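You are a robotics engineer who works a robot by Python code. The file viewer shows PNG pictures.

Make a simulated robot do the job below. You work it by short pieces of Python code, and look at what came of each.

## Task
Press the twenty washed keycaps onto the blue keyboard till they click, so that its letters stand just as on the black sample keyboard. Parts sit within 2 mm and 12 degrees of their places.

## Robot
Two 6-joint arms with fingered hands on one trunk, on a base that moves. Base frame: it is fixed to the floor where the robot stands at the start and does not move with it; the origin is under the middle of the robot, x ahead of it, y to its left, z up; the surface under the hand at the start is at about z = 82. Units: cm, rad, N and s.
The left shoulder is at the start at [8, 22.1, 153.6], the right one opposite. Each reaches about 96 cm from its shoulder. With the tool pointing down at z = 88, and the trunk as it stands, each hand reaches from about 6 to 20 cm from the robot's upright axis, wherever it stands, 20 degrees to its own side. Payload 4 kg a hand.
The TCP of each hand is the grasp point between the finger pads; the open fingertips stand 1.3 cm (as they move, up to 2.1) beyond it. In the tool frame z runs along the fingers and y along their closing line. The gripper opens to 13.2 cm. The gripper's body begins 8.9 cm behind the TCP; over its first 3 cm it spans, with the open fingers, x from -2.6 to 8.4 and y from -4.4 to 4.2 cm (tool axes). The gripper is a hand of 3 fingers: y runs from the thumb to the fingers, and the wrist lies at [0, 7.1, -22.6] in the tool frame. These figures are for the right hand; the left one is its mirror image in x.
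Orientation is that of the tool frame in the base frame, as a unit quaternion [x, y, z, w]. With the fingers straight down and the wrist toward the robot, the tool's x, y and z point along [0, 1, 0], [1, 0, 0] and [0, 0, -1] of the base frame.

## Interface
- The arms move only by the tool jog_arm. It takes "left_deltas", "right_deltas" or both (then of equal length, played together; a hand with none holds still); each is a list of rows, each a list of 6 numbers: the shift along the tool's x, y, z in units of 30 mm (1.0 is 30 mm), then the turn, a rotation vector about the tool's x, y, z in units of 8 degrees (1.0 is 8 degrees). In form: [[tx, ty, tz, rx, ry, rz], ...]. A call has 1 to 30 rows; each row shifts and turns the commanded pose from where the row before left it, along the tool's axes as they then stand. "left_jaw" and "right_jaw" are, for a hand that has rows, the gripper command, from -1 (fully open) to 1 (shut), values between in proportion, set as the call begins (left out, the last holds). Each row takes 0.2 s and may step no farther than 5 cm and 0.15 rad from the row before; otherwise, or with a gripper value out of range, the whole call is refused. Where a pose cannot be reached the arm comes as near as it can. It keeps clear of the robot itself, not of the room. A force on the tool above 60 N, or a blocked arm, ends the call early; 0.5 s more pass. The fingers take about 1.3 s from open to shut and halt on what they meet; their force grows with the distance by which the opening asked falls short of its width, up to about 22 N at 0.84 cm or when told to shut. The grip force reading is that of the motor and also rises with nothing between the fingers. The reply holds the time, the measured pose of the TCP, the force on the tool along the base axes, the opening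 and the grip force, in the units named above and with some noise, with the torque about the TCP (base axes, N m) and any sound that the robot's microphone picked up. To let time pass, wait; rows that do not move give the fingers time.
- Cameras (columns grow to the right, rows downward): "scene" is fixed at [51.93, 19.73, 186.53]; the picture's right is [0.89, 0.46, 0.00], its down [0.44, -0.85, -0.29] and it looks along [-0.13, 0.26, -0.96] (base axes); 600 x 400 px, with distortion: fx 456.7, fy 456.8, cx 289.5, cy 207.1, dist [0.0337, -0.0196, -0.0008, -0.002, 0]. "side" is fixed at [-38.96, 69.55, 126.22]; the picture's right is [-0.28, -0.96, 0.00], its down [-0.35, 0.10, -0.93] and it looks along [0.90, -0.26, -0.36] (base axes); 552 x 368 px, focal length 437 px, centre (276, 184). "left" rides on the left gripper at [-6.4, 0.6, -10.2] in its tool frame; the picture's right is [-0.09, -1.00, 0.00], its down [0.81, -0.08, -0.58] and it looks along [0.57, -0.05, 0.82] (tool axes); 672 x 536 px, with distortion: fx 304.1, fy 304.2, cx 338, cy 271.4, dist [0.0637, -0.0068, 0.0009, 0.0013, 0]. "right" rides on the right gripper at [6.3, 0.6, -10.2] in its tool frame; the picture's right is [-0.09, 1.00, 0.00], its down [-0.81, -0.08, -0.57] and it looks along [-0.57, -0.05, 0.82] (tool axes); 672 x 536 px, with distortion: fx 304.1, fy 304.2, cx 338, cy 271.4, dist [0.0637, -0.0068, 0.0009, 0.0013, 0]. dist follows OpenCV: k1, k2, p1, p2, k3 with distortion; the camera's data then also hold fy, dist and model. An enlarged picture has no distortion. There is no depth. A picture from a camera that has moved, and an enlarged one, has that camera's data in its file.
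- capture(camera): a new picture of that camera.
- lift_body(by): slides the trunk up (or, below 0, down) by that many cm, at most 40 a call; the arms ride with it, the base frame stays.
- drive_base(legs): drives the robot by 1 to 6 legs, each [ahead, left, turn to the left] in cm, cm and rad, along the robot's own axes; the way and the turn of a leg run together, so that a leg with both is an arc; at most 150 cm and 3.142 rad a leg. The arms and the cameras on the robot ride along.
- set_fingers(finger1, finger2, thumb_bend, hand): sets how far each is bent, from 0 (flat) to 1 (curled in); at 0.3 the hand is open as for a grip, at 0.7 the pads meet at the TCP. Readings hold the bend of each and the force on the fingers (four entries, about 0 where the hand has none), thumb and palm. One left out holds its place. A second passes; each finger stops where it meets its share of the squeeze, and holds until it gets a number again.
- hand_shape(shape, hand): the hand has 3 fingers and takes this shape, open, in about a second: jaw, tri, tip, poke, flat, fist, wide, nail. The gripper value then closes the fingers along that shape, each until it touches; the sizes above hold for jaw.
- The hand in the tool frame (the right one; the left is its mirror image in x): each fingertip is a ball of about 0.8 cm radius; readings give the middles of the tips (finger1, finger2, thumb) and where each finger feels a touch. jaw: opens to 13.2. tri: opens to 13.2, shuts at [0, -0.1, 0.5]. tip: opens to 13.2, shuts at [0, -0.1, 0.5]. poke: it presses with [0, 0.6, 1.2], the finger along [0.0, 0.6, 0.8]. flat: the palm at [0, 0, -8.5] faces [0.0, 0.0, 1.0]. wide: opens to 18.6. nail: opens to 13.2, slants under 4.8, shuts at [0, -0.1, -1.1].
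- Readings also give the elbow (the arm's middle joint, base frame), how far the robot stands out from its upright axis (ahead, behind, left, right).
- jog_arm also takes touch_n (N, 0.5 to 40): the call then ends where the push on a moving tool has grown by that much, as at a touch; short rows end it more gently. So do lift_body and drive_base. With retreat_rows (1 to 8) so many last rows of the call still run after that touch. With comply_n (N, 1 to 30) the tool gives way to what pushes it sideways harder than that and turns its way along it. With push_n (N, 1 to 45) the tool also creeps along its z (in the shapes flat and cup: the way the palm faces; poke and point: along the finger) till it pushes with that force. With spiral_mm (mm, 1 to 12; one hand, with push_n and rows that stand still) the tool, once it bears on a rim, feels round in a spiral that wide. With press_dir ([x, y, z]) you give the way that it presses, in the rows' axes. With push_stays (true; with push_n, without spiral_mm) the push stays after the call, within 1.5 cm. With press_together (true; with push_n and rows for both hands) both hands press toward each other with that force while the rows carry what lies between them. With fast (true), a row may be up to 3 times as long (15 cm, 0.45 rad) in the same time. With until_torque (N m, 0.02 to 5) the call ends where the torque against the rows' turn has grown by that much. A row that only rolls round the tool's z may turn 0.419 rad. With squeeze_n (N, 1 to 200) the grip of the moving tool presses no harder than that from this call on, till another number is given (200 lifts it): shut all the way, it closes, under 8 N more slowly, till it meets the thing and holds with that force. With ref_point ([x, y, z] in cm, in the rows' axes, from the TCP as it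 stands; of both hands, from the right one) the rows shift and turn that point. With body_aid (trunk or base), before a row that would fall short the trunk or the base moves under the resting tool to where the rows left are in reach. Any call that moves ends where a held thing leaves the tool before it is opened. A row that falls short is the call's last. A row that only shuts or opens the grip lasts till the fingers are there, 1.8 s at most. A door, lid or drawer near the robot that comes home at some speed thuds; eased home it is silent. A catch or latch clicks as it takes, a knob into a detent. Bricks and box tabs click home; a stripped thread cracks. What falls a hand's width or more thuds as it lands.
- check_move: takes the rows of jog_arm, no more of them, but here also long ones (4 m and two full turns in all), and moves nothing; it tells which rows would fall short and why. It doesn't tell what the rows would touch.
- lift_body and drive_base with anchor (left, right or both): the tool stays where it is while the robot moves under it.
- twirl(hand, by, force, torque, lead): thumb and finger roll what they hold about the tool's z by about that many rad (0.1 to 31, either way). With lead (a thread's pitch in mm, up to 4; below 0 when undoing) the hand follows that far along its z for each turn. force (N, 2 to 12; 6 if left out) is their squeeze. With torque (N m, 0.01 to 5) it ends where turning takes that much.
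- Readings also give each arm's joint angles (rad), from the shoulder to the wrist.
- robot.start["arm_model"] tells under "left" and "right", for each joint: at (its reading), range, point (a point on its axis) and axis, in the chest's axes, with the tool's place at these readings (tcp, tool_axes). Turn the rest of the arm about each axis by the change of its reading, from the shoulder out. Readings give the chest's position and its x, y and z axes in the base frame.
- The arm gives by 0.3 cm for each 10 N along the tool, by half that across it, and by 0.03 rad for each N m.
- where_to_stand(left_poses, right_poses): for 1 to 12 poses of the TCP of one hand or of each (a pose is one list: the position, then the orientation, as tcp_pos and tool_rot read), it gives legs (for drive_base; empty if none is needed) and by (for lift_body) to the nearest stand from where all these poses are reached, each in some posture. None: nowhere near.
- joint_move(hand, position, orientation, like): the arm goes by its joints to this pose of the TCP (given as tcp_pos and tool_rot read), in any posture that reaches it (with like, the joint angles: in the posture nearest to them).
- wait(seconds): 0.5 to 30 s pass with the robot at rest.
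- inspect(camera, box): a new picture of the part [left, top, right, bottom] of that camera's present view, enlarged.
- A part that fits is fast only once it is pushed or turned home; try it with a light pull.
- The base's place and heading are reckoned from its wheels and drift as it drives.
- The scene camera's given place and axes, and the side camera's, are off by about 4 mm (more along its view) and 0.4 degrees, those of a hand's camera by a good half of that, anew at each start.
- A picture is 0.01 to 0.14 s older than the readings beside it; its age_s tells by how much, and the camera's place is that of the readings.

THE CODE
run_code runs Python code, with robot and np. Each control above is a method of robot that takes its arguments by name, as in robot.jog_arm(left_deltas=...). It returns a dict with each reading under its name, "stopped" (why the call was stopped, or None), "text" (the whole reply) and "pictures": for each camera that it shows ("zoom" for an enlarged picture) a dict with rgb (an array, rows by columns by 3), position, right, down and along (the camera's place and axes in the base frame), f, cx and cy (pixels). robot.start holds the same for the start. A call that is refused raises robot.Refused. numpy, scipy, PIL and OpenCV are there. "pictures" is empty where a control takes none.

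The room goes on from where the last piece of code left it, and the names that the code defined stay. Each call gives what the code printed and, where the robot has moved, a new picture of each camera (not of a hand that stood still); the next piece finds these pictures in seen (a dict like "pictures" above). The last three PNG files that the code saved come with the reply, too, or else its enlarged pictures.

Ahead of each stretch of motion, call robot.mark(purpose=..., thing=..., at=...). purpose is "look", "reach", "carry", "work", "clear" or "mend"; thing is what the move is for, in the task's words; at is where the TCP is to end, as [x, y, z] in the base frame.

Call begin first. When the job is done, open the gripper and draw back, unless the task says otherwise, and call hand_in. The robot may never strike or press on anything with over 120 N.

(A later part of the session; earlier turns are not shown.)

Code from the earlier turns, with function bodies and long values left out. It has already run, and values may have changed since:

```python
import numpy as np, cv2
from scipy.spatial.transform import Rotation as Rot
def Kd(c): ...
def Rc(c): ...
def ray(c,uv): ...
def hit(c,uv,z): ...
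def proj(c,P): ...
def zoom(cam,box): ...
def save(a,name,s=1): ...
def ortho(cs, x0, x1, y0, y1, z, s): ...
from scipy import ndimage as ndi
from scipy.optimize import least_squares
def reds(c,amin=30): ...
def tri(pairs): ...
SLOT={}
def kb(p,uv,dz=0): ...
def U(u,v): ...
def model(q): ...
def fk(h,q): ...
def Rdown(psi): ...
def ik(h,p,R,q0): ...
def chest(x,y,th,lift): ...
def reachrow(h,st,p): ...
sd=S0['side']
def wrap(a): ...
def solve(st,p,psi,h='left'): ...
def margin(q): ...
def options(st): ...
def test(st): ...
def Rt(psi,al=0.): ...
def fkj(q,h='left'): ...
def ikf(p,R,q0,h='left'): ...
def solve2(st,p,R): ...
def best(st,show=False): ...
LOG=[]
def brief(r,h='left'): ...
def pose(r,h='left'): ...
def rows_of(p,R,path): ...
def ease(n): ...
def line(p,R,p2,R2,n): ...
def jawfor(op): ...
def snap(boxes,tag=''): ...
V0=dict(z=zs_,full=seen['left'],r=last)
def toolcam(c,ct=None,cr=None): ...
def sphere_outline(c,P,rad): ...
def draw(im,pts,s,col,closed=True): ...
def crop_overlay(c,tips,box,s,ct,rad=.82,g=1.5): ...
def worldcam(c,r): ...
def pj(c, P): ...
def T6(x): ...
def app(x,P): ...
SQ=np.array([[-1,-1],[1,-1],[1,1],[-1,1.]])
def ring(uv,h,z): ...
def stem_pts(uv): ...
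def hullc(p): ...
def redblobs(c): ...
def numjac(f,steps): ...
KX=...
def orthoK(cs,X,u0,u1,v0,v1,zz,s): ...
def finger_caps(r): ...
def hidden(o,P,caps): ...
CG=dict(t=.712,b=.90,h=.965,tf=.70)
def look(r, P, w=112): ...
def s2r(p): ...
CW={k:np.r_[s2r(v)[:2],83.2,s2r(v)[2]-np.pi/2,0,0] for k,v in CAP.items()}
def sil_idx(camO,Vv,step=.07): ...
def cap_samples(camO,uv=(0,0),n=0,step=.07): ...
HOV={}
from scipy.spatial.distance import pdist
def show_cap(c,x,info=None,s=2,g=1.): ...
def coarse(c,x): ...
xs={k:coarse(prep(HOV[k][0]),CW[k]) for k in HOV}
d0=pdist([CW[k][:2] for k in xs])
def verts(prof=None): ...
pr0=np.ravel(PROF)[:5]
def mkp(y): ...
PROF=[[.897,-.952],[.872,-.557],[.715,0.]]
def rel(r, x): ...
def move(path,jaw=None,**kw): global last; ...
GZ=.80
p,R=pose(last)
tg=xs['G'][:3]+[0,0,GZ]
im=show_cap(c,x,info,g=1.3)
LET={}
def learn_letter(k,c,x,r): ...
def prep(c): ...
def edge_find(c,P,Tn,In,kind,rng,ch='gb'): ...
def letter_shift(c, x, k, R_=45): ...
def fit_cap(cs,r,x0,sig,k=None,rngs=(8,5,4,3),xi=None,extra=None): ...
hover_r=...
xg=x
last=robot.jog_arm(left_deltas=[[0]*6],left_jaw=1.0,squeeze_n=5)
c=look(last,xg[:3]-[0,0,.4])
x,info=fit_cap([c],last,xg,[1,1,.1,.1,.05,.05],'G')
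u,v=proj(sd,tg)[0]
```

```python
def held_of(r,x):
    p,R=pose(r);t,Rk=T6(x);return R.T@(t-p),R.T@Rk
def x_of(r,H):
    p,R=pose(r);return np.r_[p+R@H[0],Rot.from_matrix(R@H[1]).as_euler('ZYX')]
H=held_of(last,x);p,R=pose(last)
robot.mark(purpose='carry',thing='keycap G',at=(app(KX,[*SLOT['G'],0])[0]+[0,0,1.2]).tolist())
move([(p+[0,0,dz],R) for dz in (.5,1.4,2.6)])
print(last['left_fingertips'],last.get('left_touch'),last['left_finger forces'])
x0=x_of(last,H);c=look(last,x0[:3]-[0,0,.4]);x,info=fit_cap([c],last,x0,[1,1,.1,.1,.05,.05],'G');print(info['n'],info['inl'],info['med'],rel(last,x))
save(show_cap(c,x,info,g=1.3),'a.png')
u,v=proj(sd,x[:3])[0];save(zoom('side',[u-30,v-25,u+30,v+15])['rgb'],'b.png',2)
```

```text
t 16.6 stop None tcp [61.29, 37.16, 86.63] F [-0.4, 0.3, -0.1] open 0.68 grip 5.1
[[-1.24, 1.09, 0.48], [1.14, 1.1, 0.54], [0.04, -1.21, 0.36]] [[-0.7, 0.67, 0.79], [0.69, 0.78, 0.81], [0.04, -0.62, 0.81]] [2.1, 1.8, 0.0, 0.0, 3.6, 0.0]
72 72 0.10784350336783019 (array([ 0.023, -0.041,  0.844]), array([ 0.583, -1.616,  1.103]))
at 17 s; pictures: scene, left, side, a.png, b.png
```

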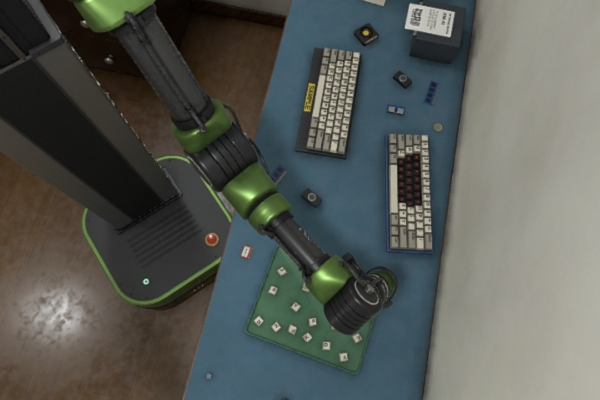

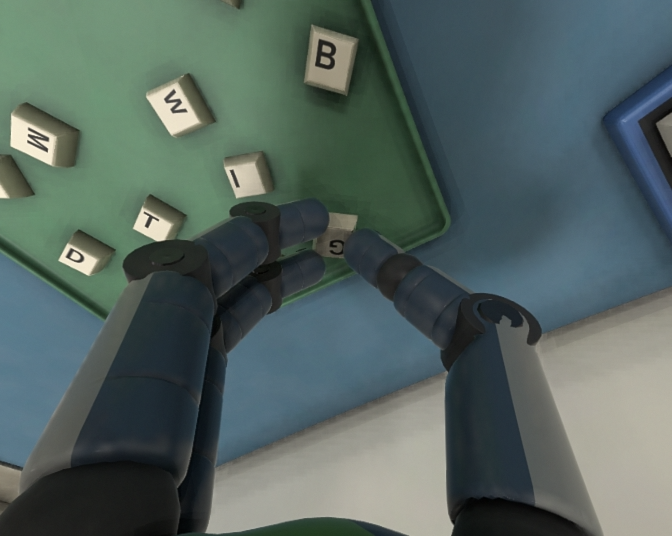

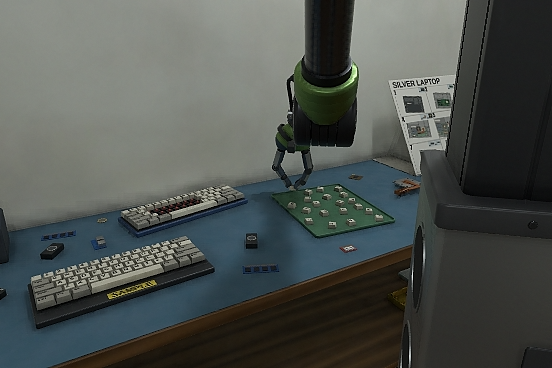

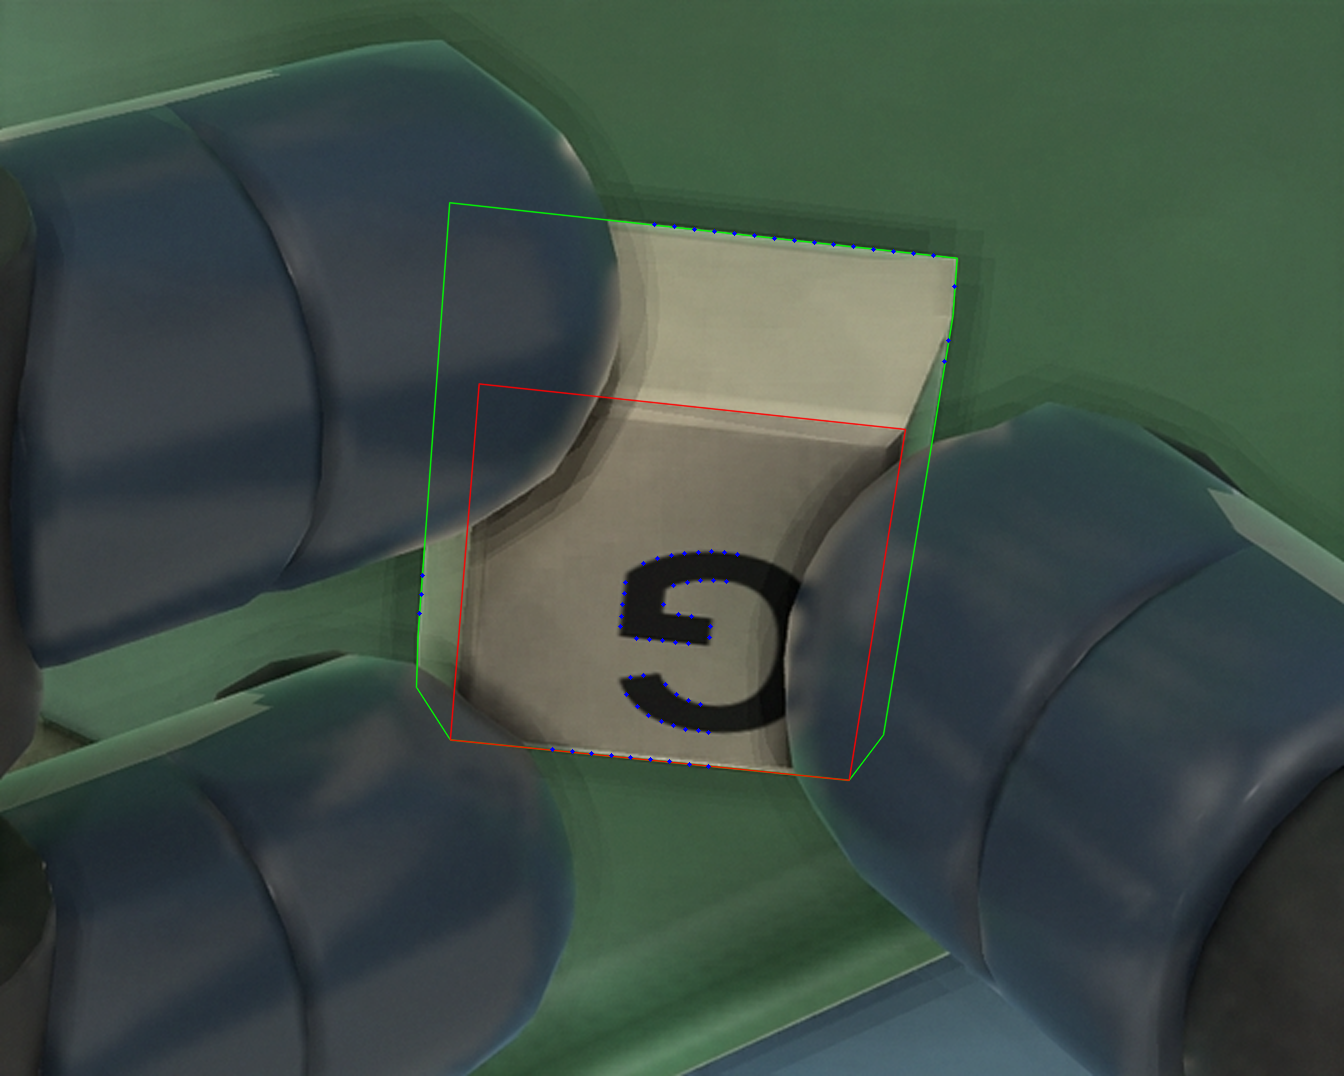

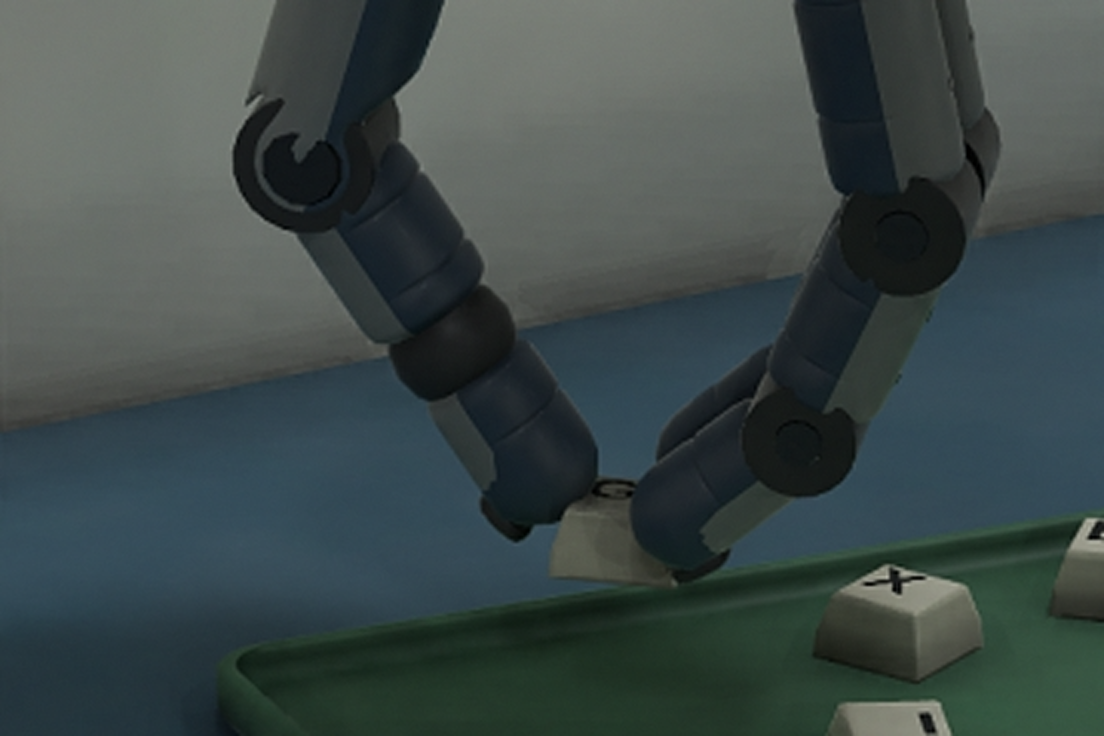

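```python
PLACED=[]
FIXN={**{str(i%10):U(i+.5,0) for i in range(1,11)},'Q':U(2,-1),'O':U(10,-1),'P':U(11,-1),'A':U(2.25,-2),'L':U(10.25,-2),'Z':U(2.75,-3),',':U(9.75,-3),'.':U(10.75,-3),'?':U(11.75,-3),'Alt':U(2.5+.5+.125,-4)}
FIXN.pop('Alt')
KL={}
def occl(r,xh):
    fc=finger_caps(r)
    if xh is not None:
        t,Rk=T6(xh)
        for sx in (-.45,.45): fc.append((t+Rk@[sx,-.45,-.5],t+Rk@[sx,.45,-.5],.85))
    return fc
def inside(c,P,m=4):
    q=pj(c,P);H_,W_=c['b'].shape;return (q[:,0]>m)&(q[:,1]>m)&(q[:,0]<W_-m)&(q[:,1]<H_-m)
def learn_kb(cs,r,X,xh=None):
    fc=occl(r,xh);new=[]
    for nm,uv in list(FIXN.items())+[(k,SLOT[k]) for k in PLACED]:
        if nm in KL: continue
        P=app(X,np.r_[ring(uv,.65,0),ring(uv,.3,0)])
        for c in cs:
            if inside(c,P).all() and not hidden(c['position'],P,fc).any():
                x=np.r_[app(X,[*uv,0])[0],X[3:]];learn_letter('_',c,x,r);a,b,d=LET.pop('_');KL[nm]=(a+[*uv,0],b,d);new.append(nm);break
    return new
def fit_kb(cs,r,X0,xh=None,sig=(1,1,.3,.01,.003,.003),verbose=False):
    X=np.array(X0,float);X0=X.copy();fc=occl(r,xh);sig=np.array(sig)
    rbs=[redblobs(c) for c in cs]
    # coarse shift from letters and stems
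    c=cs[0];a_=[];b_=[]
    for P,Tn,In in KL.values():
        Pw=app(X,P);m=inside(c,Pw,25)&~hidden(c['position'],Pw,fc);Rk=T6(X)[1]
        a_.append(pj(c,Pw+In@Rk.T*.03)[m]);b_.append(pj(c,Pw-In@Rk.T*.03)[m])
    a_=np.concatenate(a_);b_=np.concatenate(b_);R_=22
    if len(a_)>40:
        d=np.stack(np.meshgrid(np.arange(-R_,R_+1),np.arange(-R_,R_+1)),-1).reshape(-1,2)
        val=lambda q:np.log(c['b'][np.round(q[None,:,1]+d[:,None,1]).astype(int),np.round(q[None,:,0]+d[:,None,0]).astype(int)]+10)
        s_=np.clip(val(a_)-val(b_),-.7,.7).mean(1);j=np.argmax(s_);mid=hit(c,a_.mean(0),X[2])[0]
        X[:2]+=(hit(c,a_.mean(0)+d[j],X[2])[0]-mid)[:2]
    for rng in (6,4,3):
        Rk=T6(X)[1];D=[];S=[];used=set()
        for c,rb in zip(cs,rbs):
            for nm,(P,Tn,In) in KL.items():
                Pw=app(X,P);m=inside(c,Pw,10)&~hidden(c['position'],Pw,fc)
                if m.sum()<10: continue
                e,nq,ok,b,off=edge_find(c,Pw[m],Tn[m]@Rk.T,In[m]@Rk.T,None,rng,'b');ok&=b>6
                if ok.sum()>8: D.append((c,P[m][ok],e[ok],nq[ok]));used.add(nm)
            for k in SLOT:
                if k in PLACED or len(rb)==0: continue
                Pw=app(X,stem_pts(SLOT[k]))
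                if not inside(c,Pw).all() or hidden(c['position'],Pw,fc).any(): continue
                cc,ar=hullc(pj(c,Pw));j=np.argmin(np.linalg.norm(rb[:,:2]-cc,axis=1))
                if np.linalg.norm(rb[j,:2]-cc)<rng*3 and .9<rb[j,2]/ar<1.13: S.append((c,k,rb[j,:2]));used.add(k.lower())
        def f(x): return np.concatenate([((pj(c,app(x,P))-e)*nq).sum(1)*.5 for c,P,e,nq in D]+[(hullc(pj(c,app(x,stem_pts(SLOT[k]))))[0]-o)*2 for c,k,o in S]+[(x-X0)/sig*.5])
        s=least_squares(f,X,jac=numjac(f,[.005]*3+[.0005]*3),loss='soft_l1',f_scale=1.,max_nfev=15);X=s.x
    return X,dict(used=''.join(sorted(used)),med=round(float(np.median(np.abs(s.fun[:-6]))),2),n=len(s.fun)-6)
print(learn_kb([prep(worldcam(c,V0['r'])) for c in V0['refs']],V0['r'],KX))
print(fit_kb([prep(worldcam(c,V0['r'])) for c in V0['z'][:1]+V0['refs']],V0['r'],KX),KX)
def goal(X,k,H,up,tilt=1.):
    # tool pose that puts the held cap's foot on the slot's axis, its top 'up' above the seated height
    t,Rk=T6(np.r_[X[:4],0,0]);Rh=H[1]
    Rtool=Rk@Rh.T
    foot=app(X,[*SLOT[k],0])[0]+[0,0,up-.8]
    return foot-Rtool@(H[0]+Rh@[0,0,-.8]),Rtool
H=held_of(last,x);p,R=pose(last)
tg,Rg=goal(KX,'G',H,1.6)
n=11;path=[(q+[0,0,1.8*np.sin(np.pi*t)**.7],RR) for (q,RR),t in zip(line(p,R,tg,Rg,n),ease(n))]
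path[-1]=(tg,Rg)
print(robot.check_move(left_deltas=rows_of(p,R,path))['text'][:80])
move(path);print(tg)
def measure(k,X0=None):
    global H,KXc,xh,cC,cK
    X0=KX if X0 is None else X0
    x0=x_of(last,H);cC=look(last,x0[:3]-[0,0,.4]);xh,info=fit_cap([cC],last,x0,[1,1,.1,.1,.05,.05],k);H=held_of(last,xh)
    s0=app(X0,[*SLOT[k],0])[0];ud=T6(X0)[1][:,0];vd=T6(X0)[1][:,1]
    cK=[look(last,s0-vd*1.,300)]+[look(last,s0+ud*a+vd*b,170) for a,b in ((-4,-1.5),(4,-1.5),(0,-1.5),(0,2))]
    KXc,ik_=fit_kb(cK,last,X0,xh)
    t,Rk=T6(KXc);foot=Rk.T@(app(xh,[0,0,-.8])[0]-t)-[*SLOT[k],-.8]
    ang=np.degrees(Rot.from_matrix(Rk.T@T6(xh)[1]).as_rotvec())
    print(' held',*rel(last,xh),info['n'],round(info['med'],2),'| kb',KXc[:3],np.degrees(KXc[3:]),ik_)
    print(' cap off slot (u,v,up)',foot,'ang',ang)
    return foot,ang,info
foot,ang,info=measure('G')
save(show_cap(cC,xh,info,g=1.2),'a.png')
```

```text
['6', 'A', 'Z', ',', '.', '?']
(array([59.213, 66.908, 84.731, -1.136, -0.   , -0.   ]), {'used': ',.6?AZbcdfghmnsuvxy', 'med': 0.04, 'n': 686}) [59.213 66.907 84.733 -1.136  0.     0.   ]
every row is in reach
left fingertips at the last pose, as now bent (base frame)
t 19.8 stop None tcp [59.12, 66.98, 87.29] F [-0.6, 0.0, 1.0] open 0.67 grip 5.1
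[59.185 66.858 87.176]
 held [ 0.032 -0.041  0.863] [ 0.06  -1.78   0.837] 73 0.15 | kb [59.284 66.997 84.664] [-65.137  -0.094  -0.137] {'used': ',6AZbcdfkmnsvx', 'med': 0.12, 'n': 373}
 cap off slot (u,v,up) [-0.079 -0.114  1.764] ang [-0.346 -0.37   0.059]
at 20 s; pictures: scene, left, side, a.png
```

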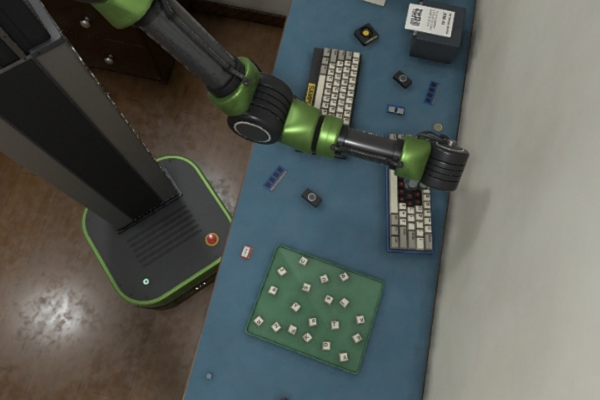

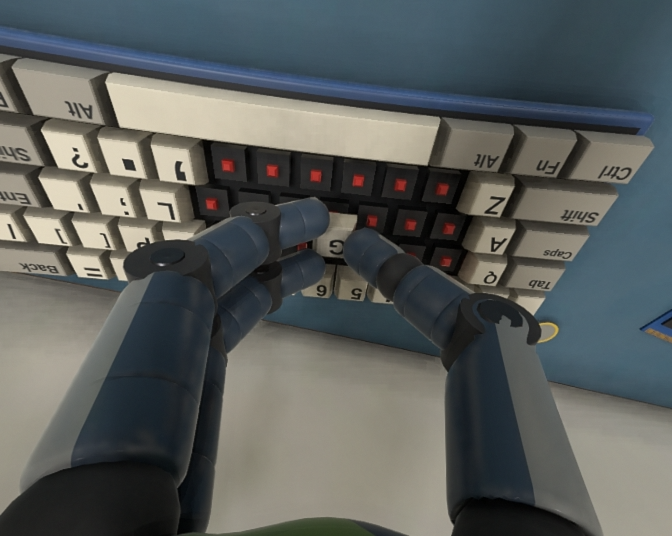

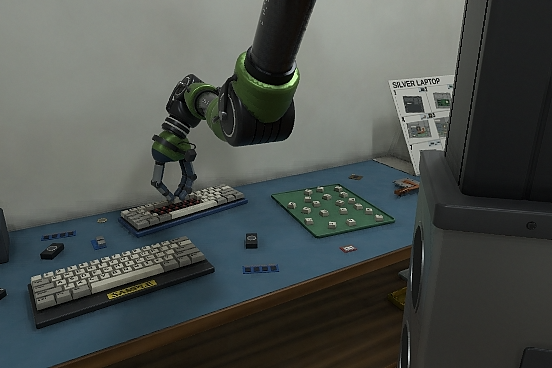

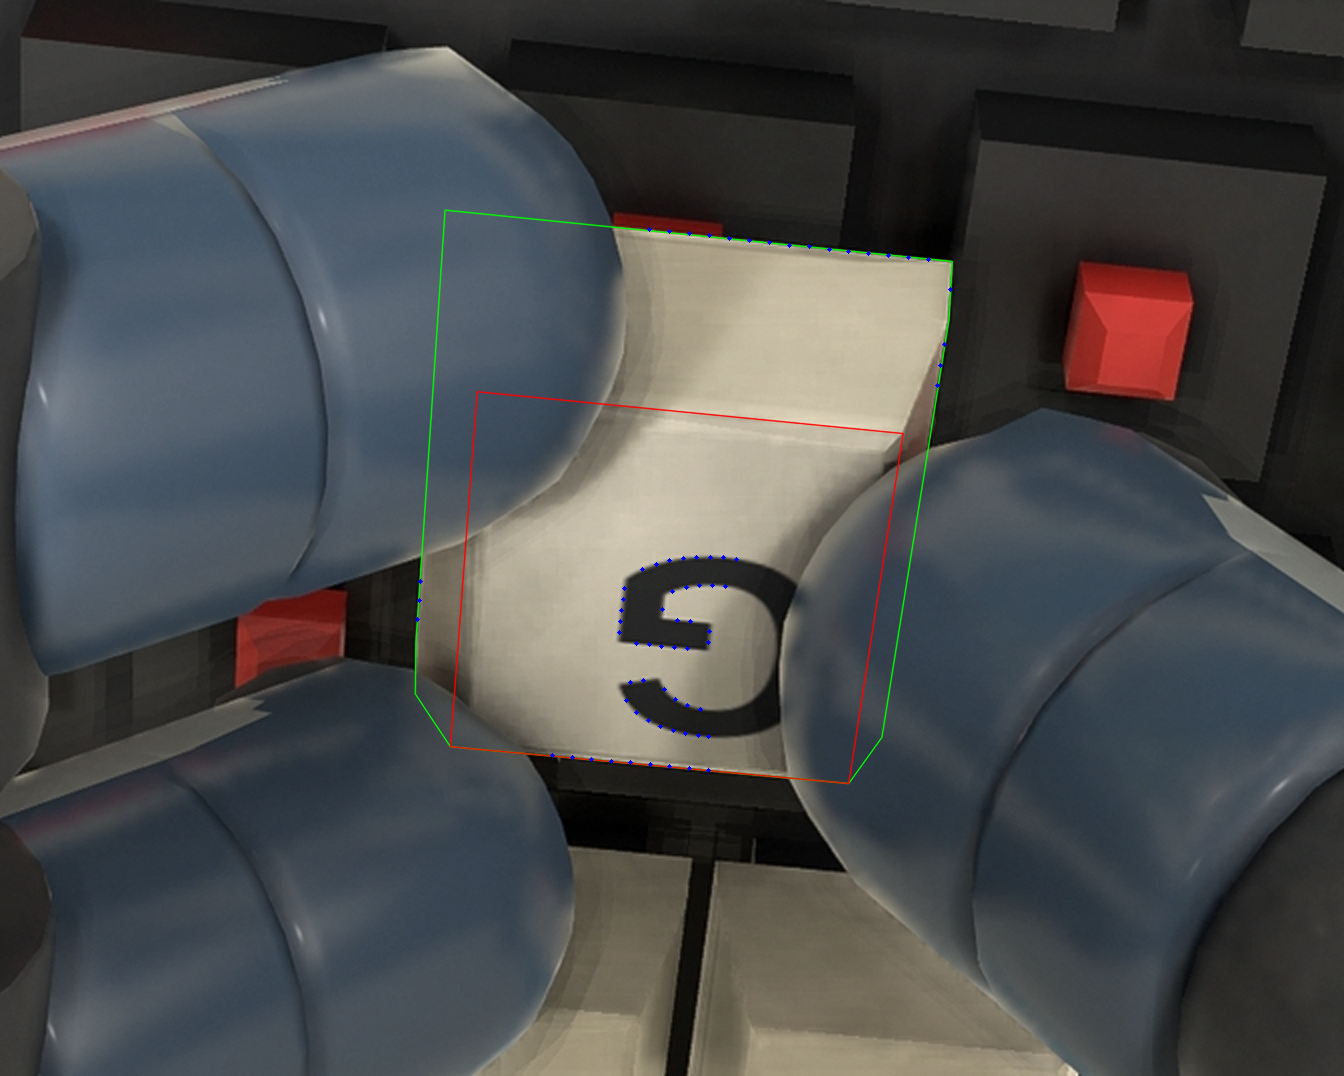

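```python
print(learn_kb(cK,last,KXc,xh))
p,R=pose(last);tg,Rg=goal(KXc,'G',H,.62)
move(line(p,R,tg,Rg,3));print(tg)
foot,ang,info=measure('G',KXc)
save(show_cap(cC,xh,info,g=1.2),'a.png')
u,v=proj(sd,xh[:3])[0];save(zoom('side',[u-30,v-25,u+30,v+15])['rgb'],'b.png',2)
```

```text
[]
t 20.8 stop None tcp [59.16, 66.86, 86.11] F [-0.3, 0.7, 0.3] open 0.67 grip 4.9
[59.248 66.935 86.145]
 held [ 0.025 -0.045  0.863] [ 0.271 -1.233  0.342] 72 0.12 | kb [59.266 66.967 84.633] [-65.141   0.015   0.083] {'used': ',6AZbcdmnsvx', 'med': 0.08, 'n': 352}
 cap off slot (u,v,up) [-0.002 -0.08   0.616] ang [0.594 0.417 0.571]
at 21 s; pictures: scene, left, side, a.png, b.png
```

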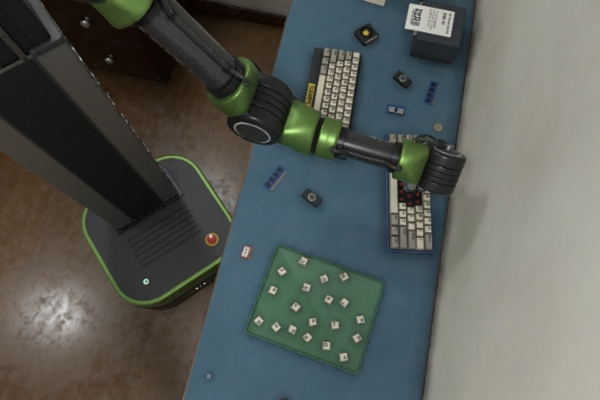

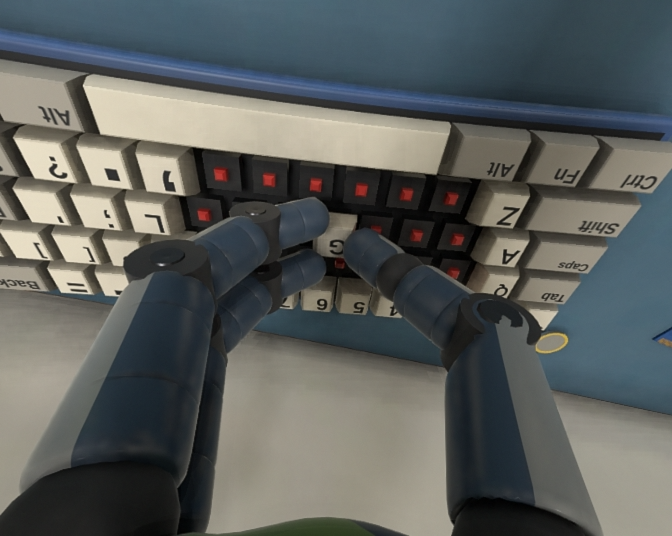

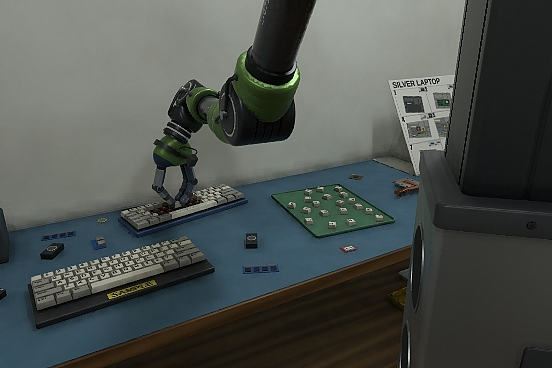

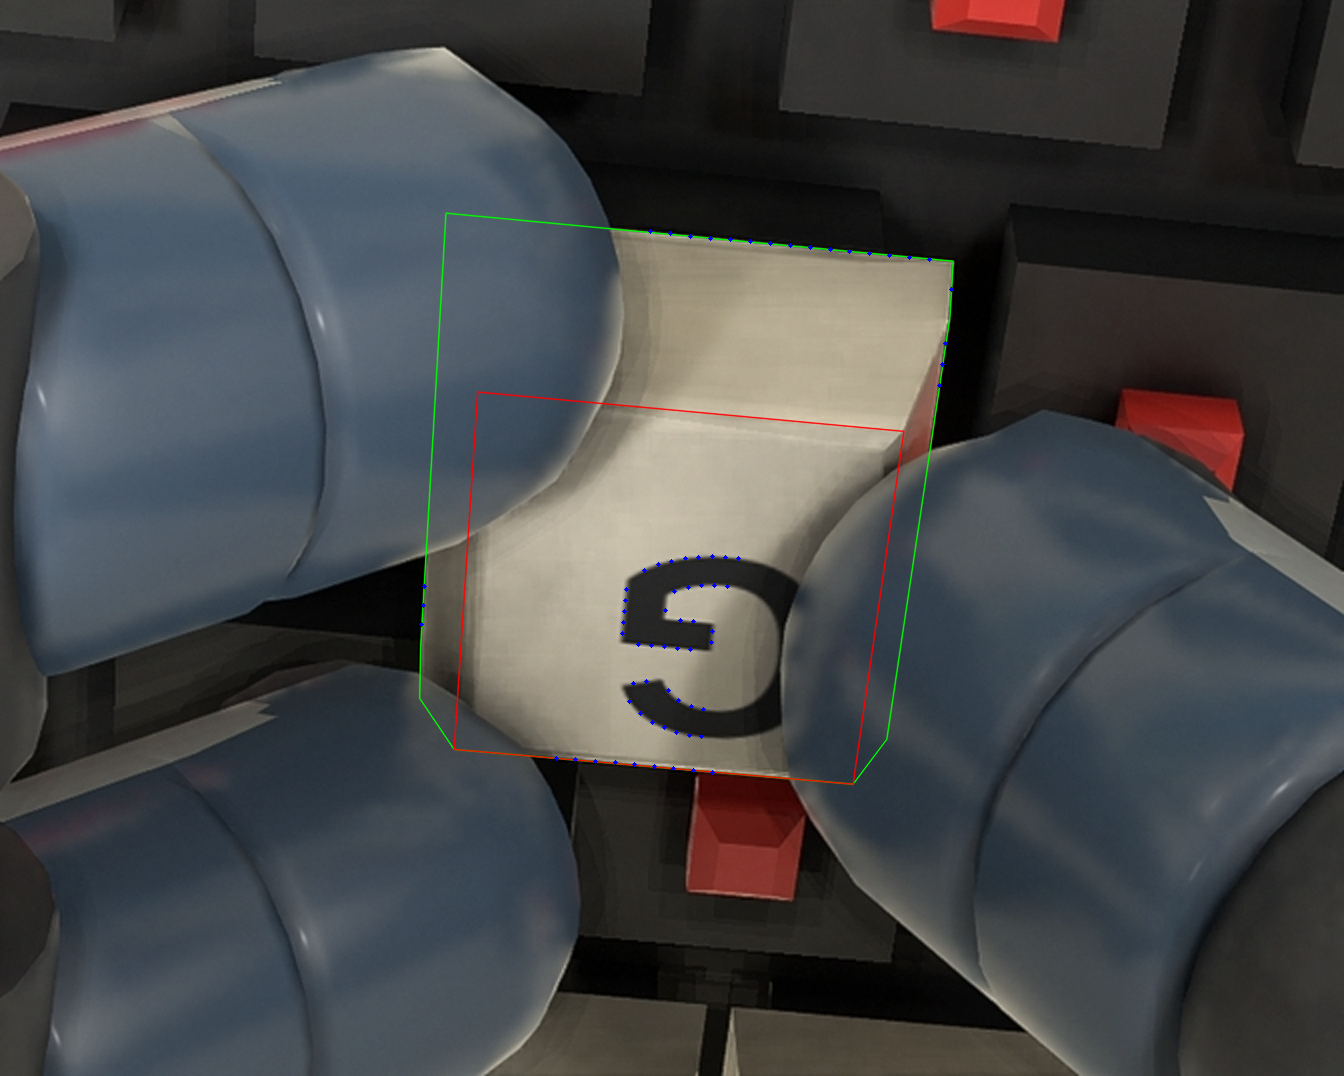

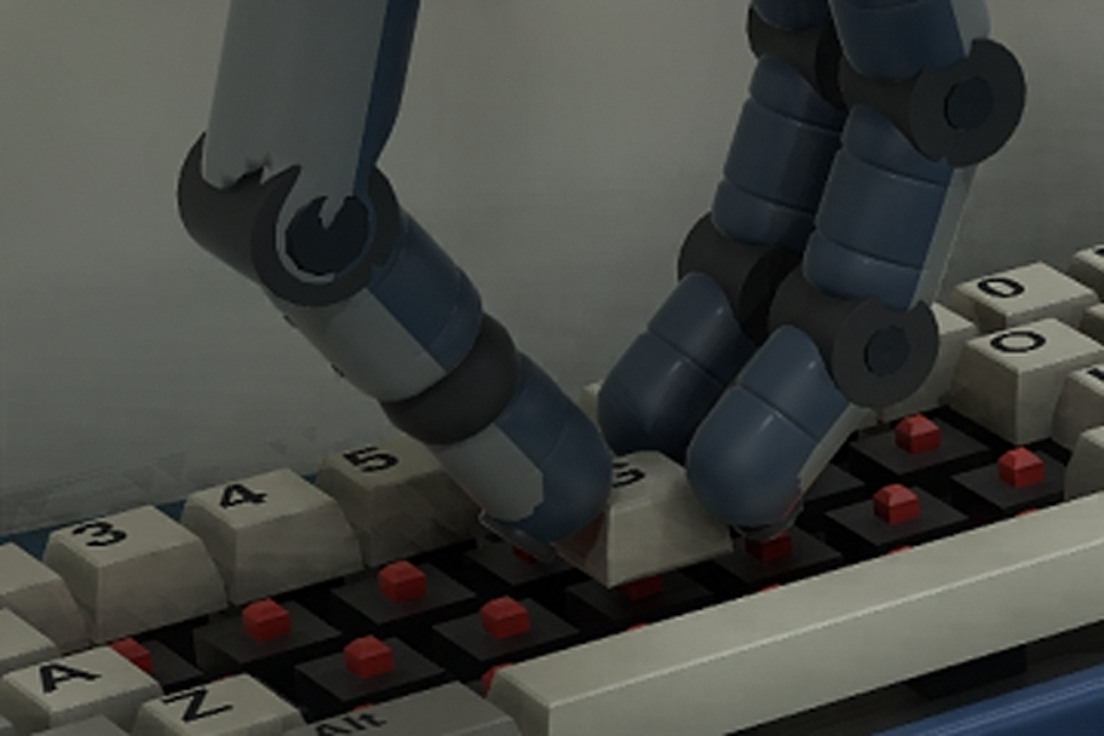

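```python
p,R=pose(last);tg,Rg=goal(KXc,'G',H,.5,);Rg=R
t_,Rk=T6(KXc);d=Rk@np.r_[-foot[:2],0]
path=[(p+d+[0,0,-dz],R) for dz in (.08,.2,.3,.38)]
move(path,touch_n=2.5);print(last['left_finger forces'],last.get('left_mean force'))
foot,ang,info=measure('G',KXc)
save(show_cap(cC,xh,info,g=1.2),'a.png')
u,v=proj(sd,xh[:3])[0];save(zoom('side',[u-30,v-25,u+30,v+15])['rgb'],'b.png',2)
```

```text
t 22.0 stop None tcp [59.17, 66.98, 85.7] F [-0.4, 0.2, -0.1] open 0.67 grip 4.7
[1.8, 2.8, 0.0, 0.0, 3.5, 0.1] None
 held [ 0.026 -0.045  0.868] [ 0.086 -1.122  0.211] 72 0.1 | kb [59.239 67.041 84.588] [-65.13    0.034   0.125] {'used': ',6AZcdmnsvx', 'med': 0.09, 'n': 335}
 cap off slot (u,v,up) [-0.025 -0.024  0.245] ang [0.666 0.213 0.688]
at 22 s; pictures: scene, left, side, a.png, b.png
```

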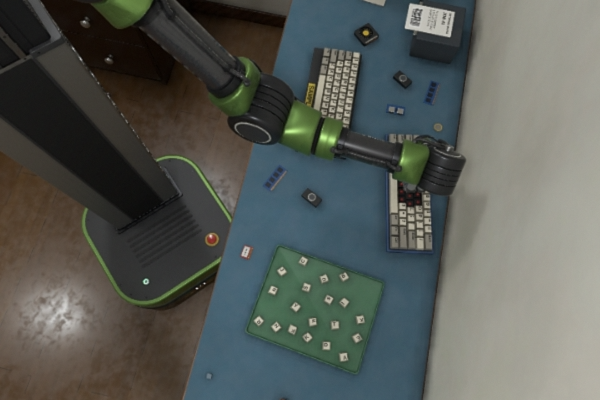

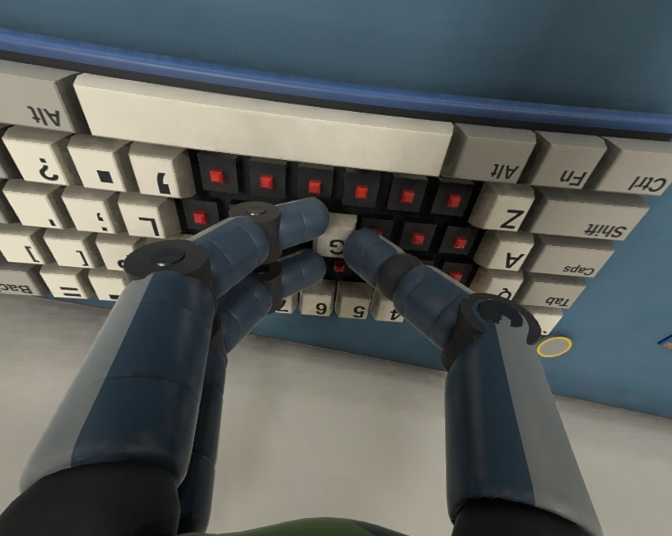

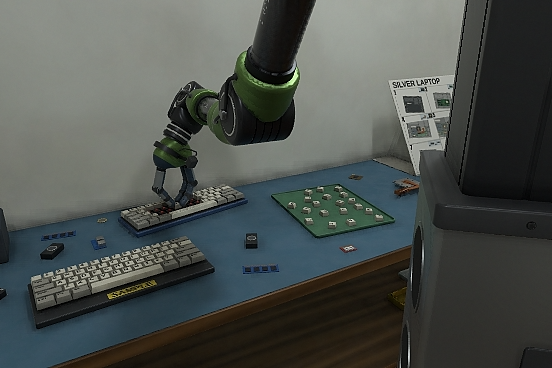

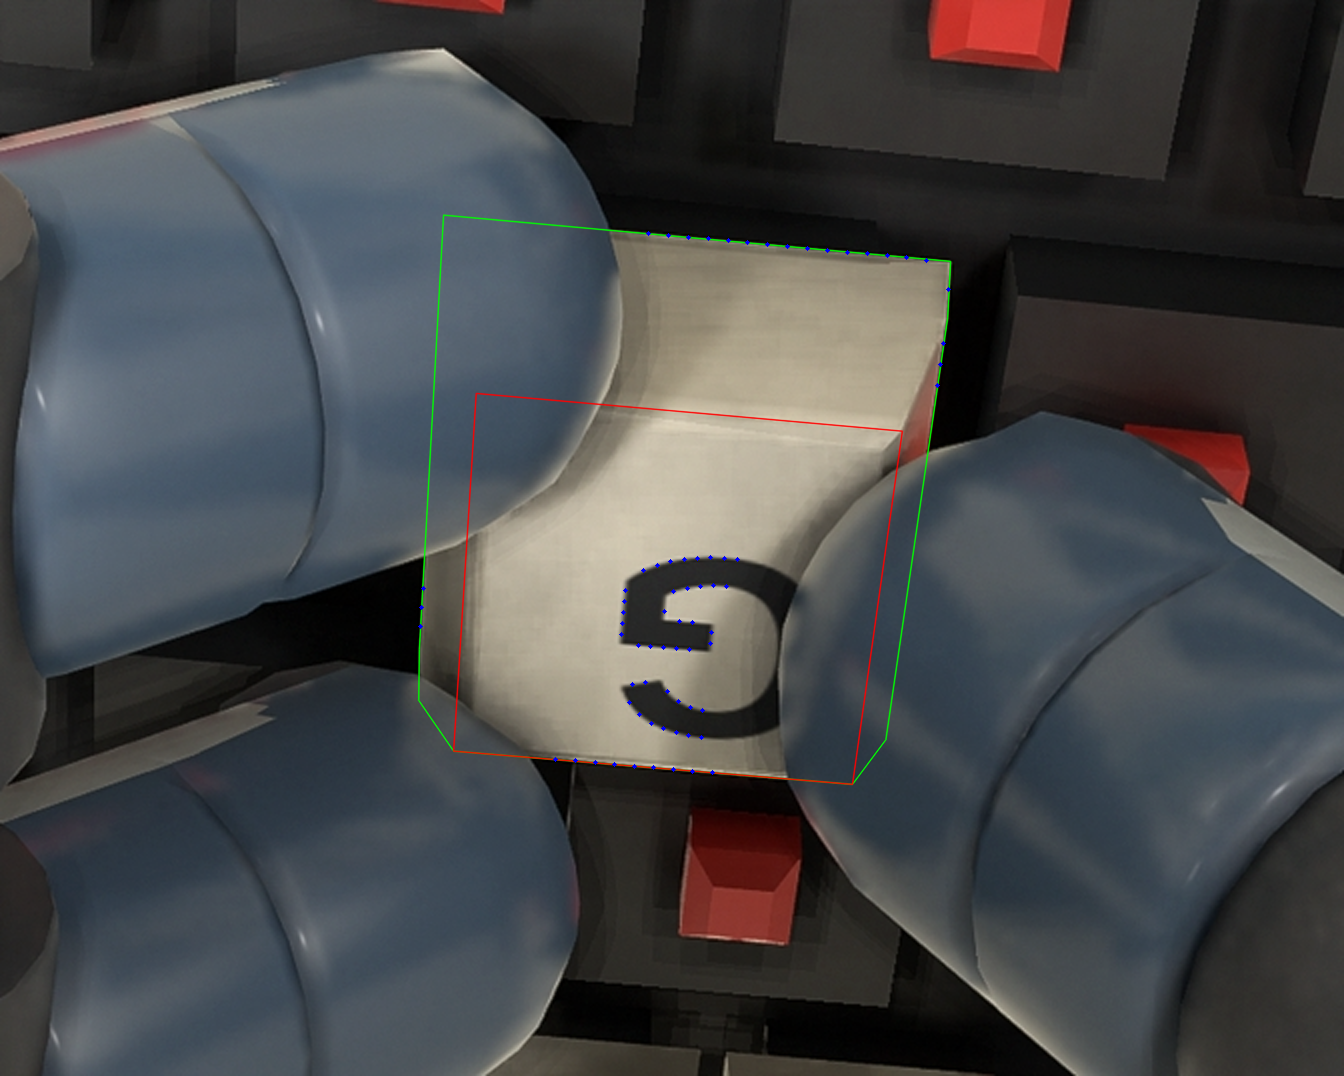

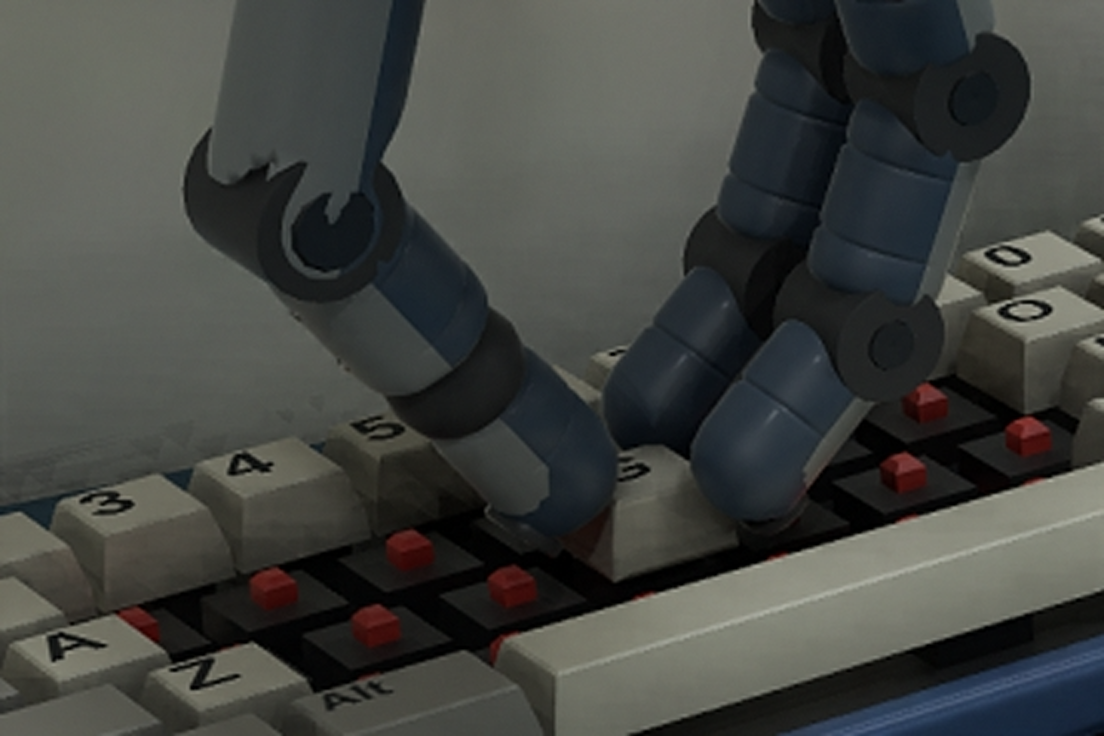

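```python
robot.mark(purpose='work',thing='keycap G',at=(pose(last)[0]-[0,0,.4]).tolist())
p,R=pose(last)
move([(p+[0,0,-dz],R) for dz in (.1,.2,.3,.3,.3)]);print(last['left_finger forces'],last.get('left_mean force'),last.get('left_touch'))
foot,ang,info=measure('G',KXc)
```

```text
t 23.1 stop None tcp [59.09, 66.93, 85.66] F [1.4, -0.3, 3.3] open 0.68 grip 4.7
[2.3, 4.0, 0.0, 0.0, 4.1, 0.1] [1.77, -0.57, 3.08] [[-0.72, 0.81, 0.75], [0.73, 0.84, 1.0], [0.06, -0.61, 0.69]]
 held [ 0.05  -0.018  0.822] [ 0.622 -2.06   0.307] 73 0.12 | kb [59.207 66.982 84.707] [-65.124  -0.045   0.099] {'used': ',6AZcdmnsvx', 'med': 0.08, 'n': 337}
 cap off slot (u,v,up) [-0.031 -0.052  0.134] ang [-0.163  0.685  0.593]
at 23 s; pictures: scene, side, 111_zoom.png, 112_zoom.png, 113_zoom.png
```

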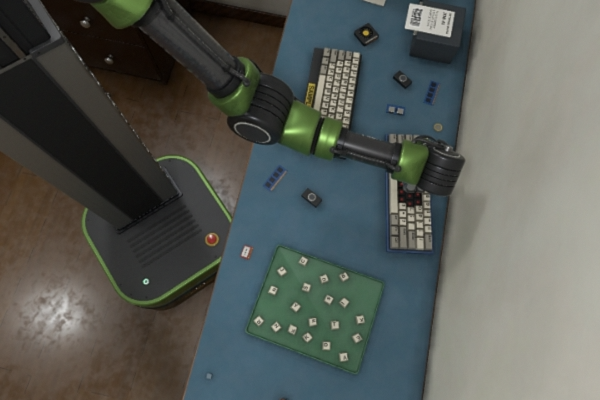

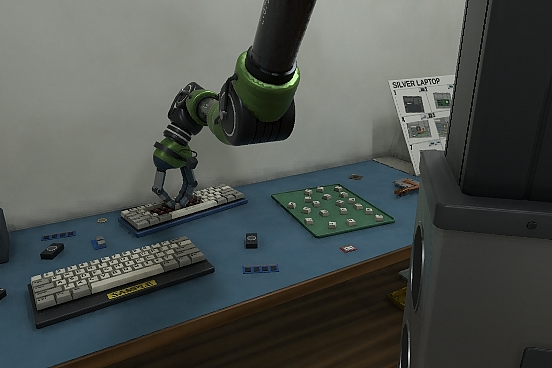

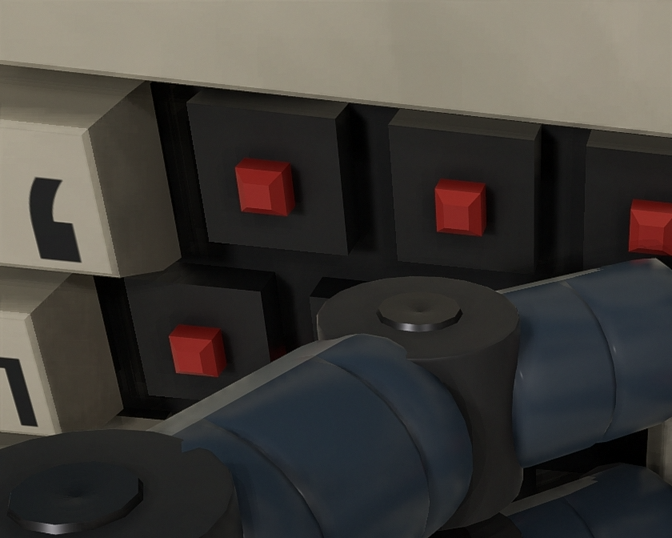

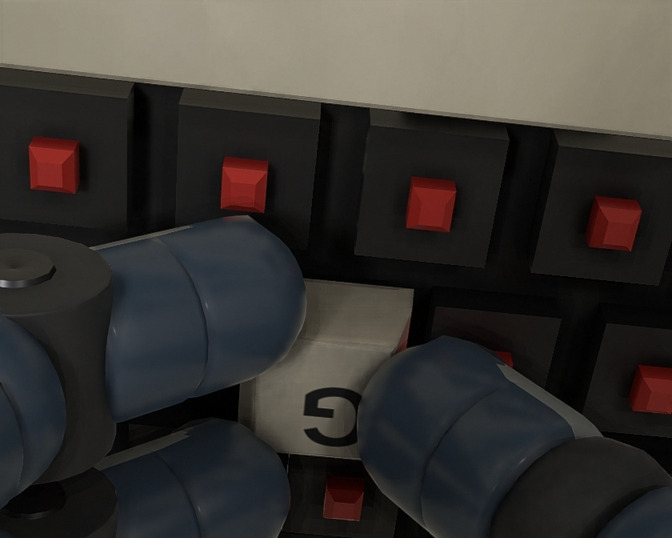

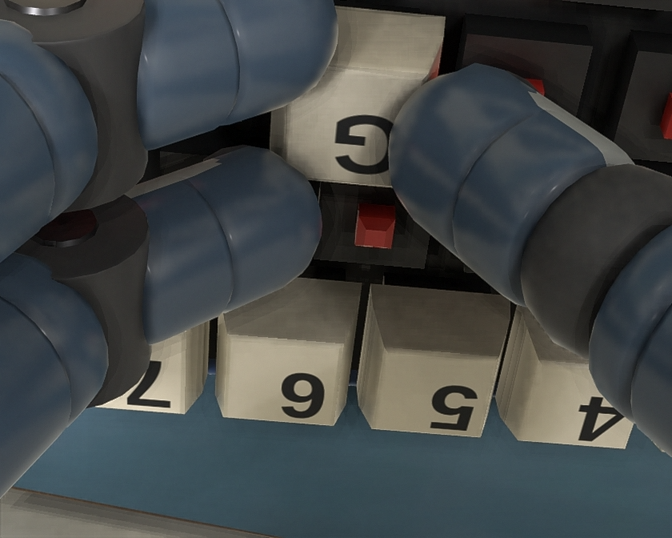

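```python
p,R=pose(last)
move([(p+[0,0,-dz],R) for dz in (.1,.2,.3,.3,.3)]);print(last['left_finger forces'],last.get('left_mean force'),last.get('left_touch'),last['left_fingertips'])
foot,ang,info=measure('G',KXc)
save(show_cap(cC,xh,info,g=1.2),'a.png')
u,v=proj(sd,xh[:3])[0];save(zoom('side',[u-30,v-25,u+30,v+15])['rgb'],'b.png',2)
```

```text
t 24.2 stop None tcp [59.23, 67.07, 85.47] F [0.1, -1.4, 7.8] open 0.73 grip 4.7
[3.8, 5.2, 0.0, 0.0, 6.1, 0.1] [1.39, -1.55, 7.18] [[-0.71, 0.87, 0.85], [0.67, 0.77, 0.94], [0.06, -0.62, 0.6]] [[-1.24, 1.09, 0.48], [1.14, 1.1, 0.54], [-0.01, -1.26, 0.34]]
 held [0.04  0.013 0.738] [ 2.508 -2.223 -0.325] 79 0.15 | kb [59.335 67.109 84.621] [-65.125  -0.035   0.083] {'used': ',6AZcdmnsvx', 'med': 0.08, 'n': 337}
 cap off slot (u,v,up) [-0.032 -0.05   0.114] ang [-0.325  2.548  1.258]
at 24 s; pictures: scene, side, a.png, b.png
```

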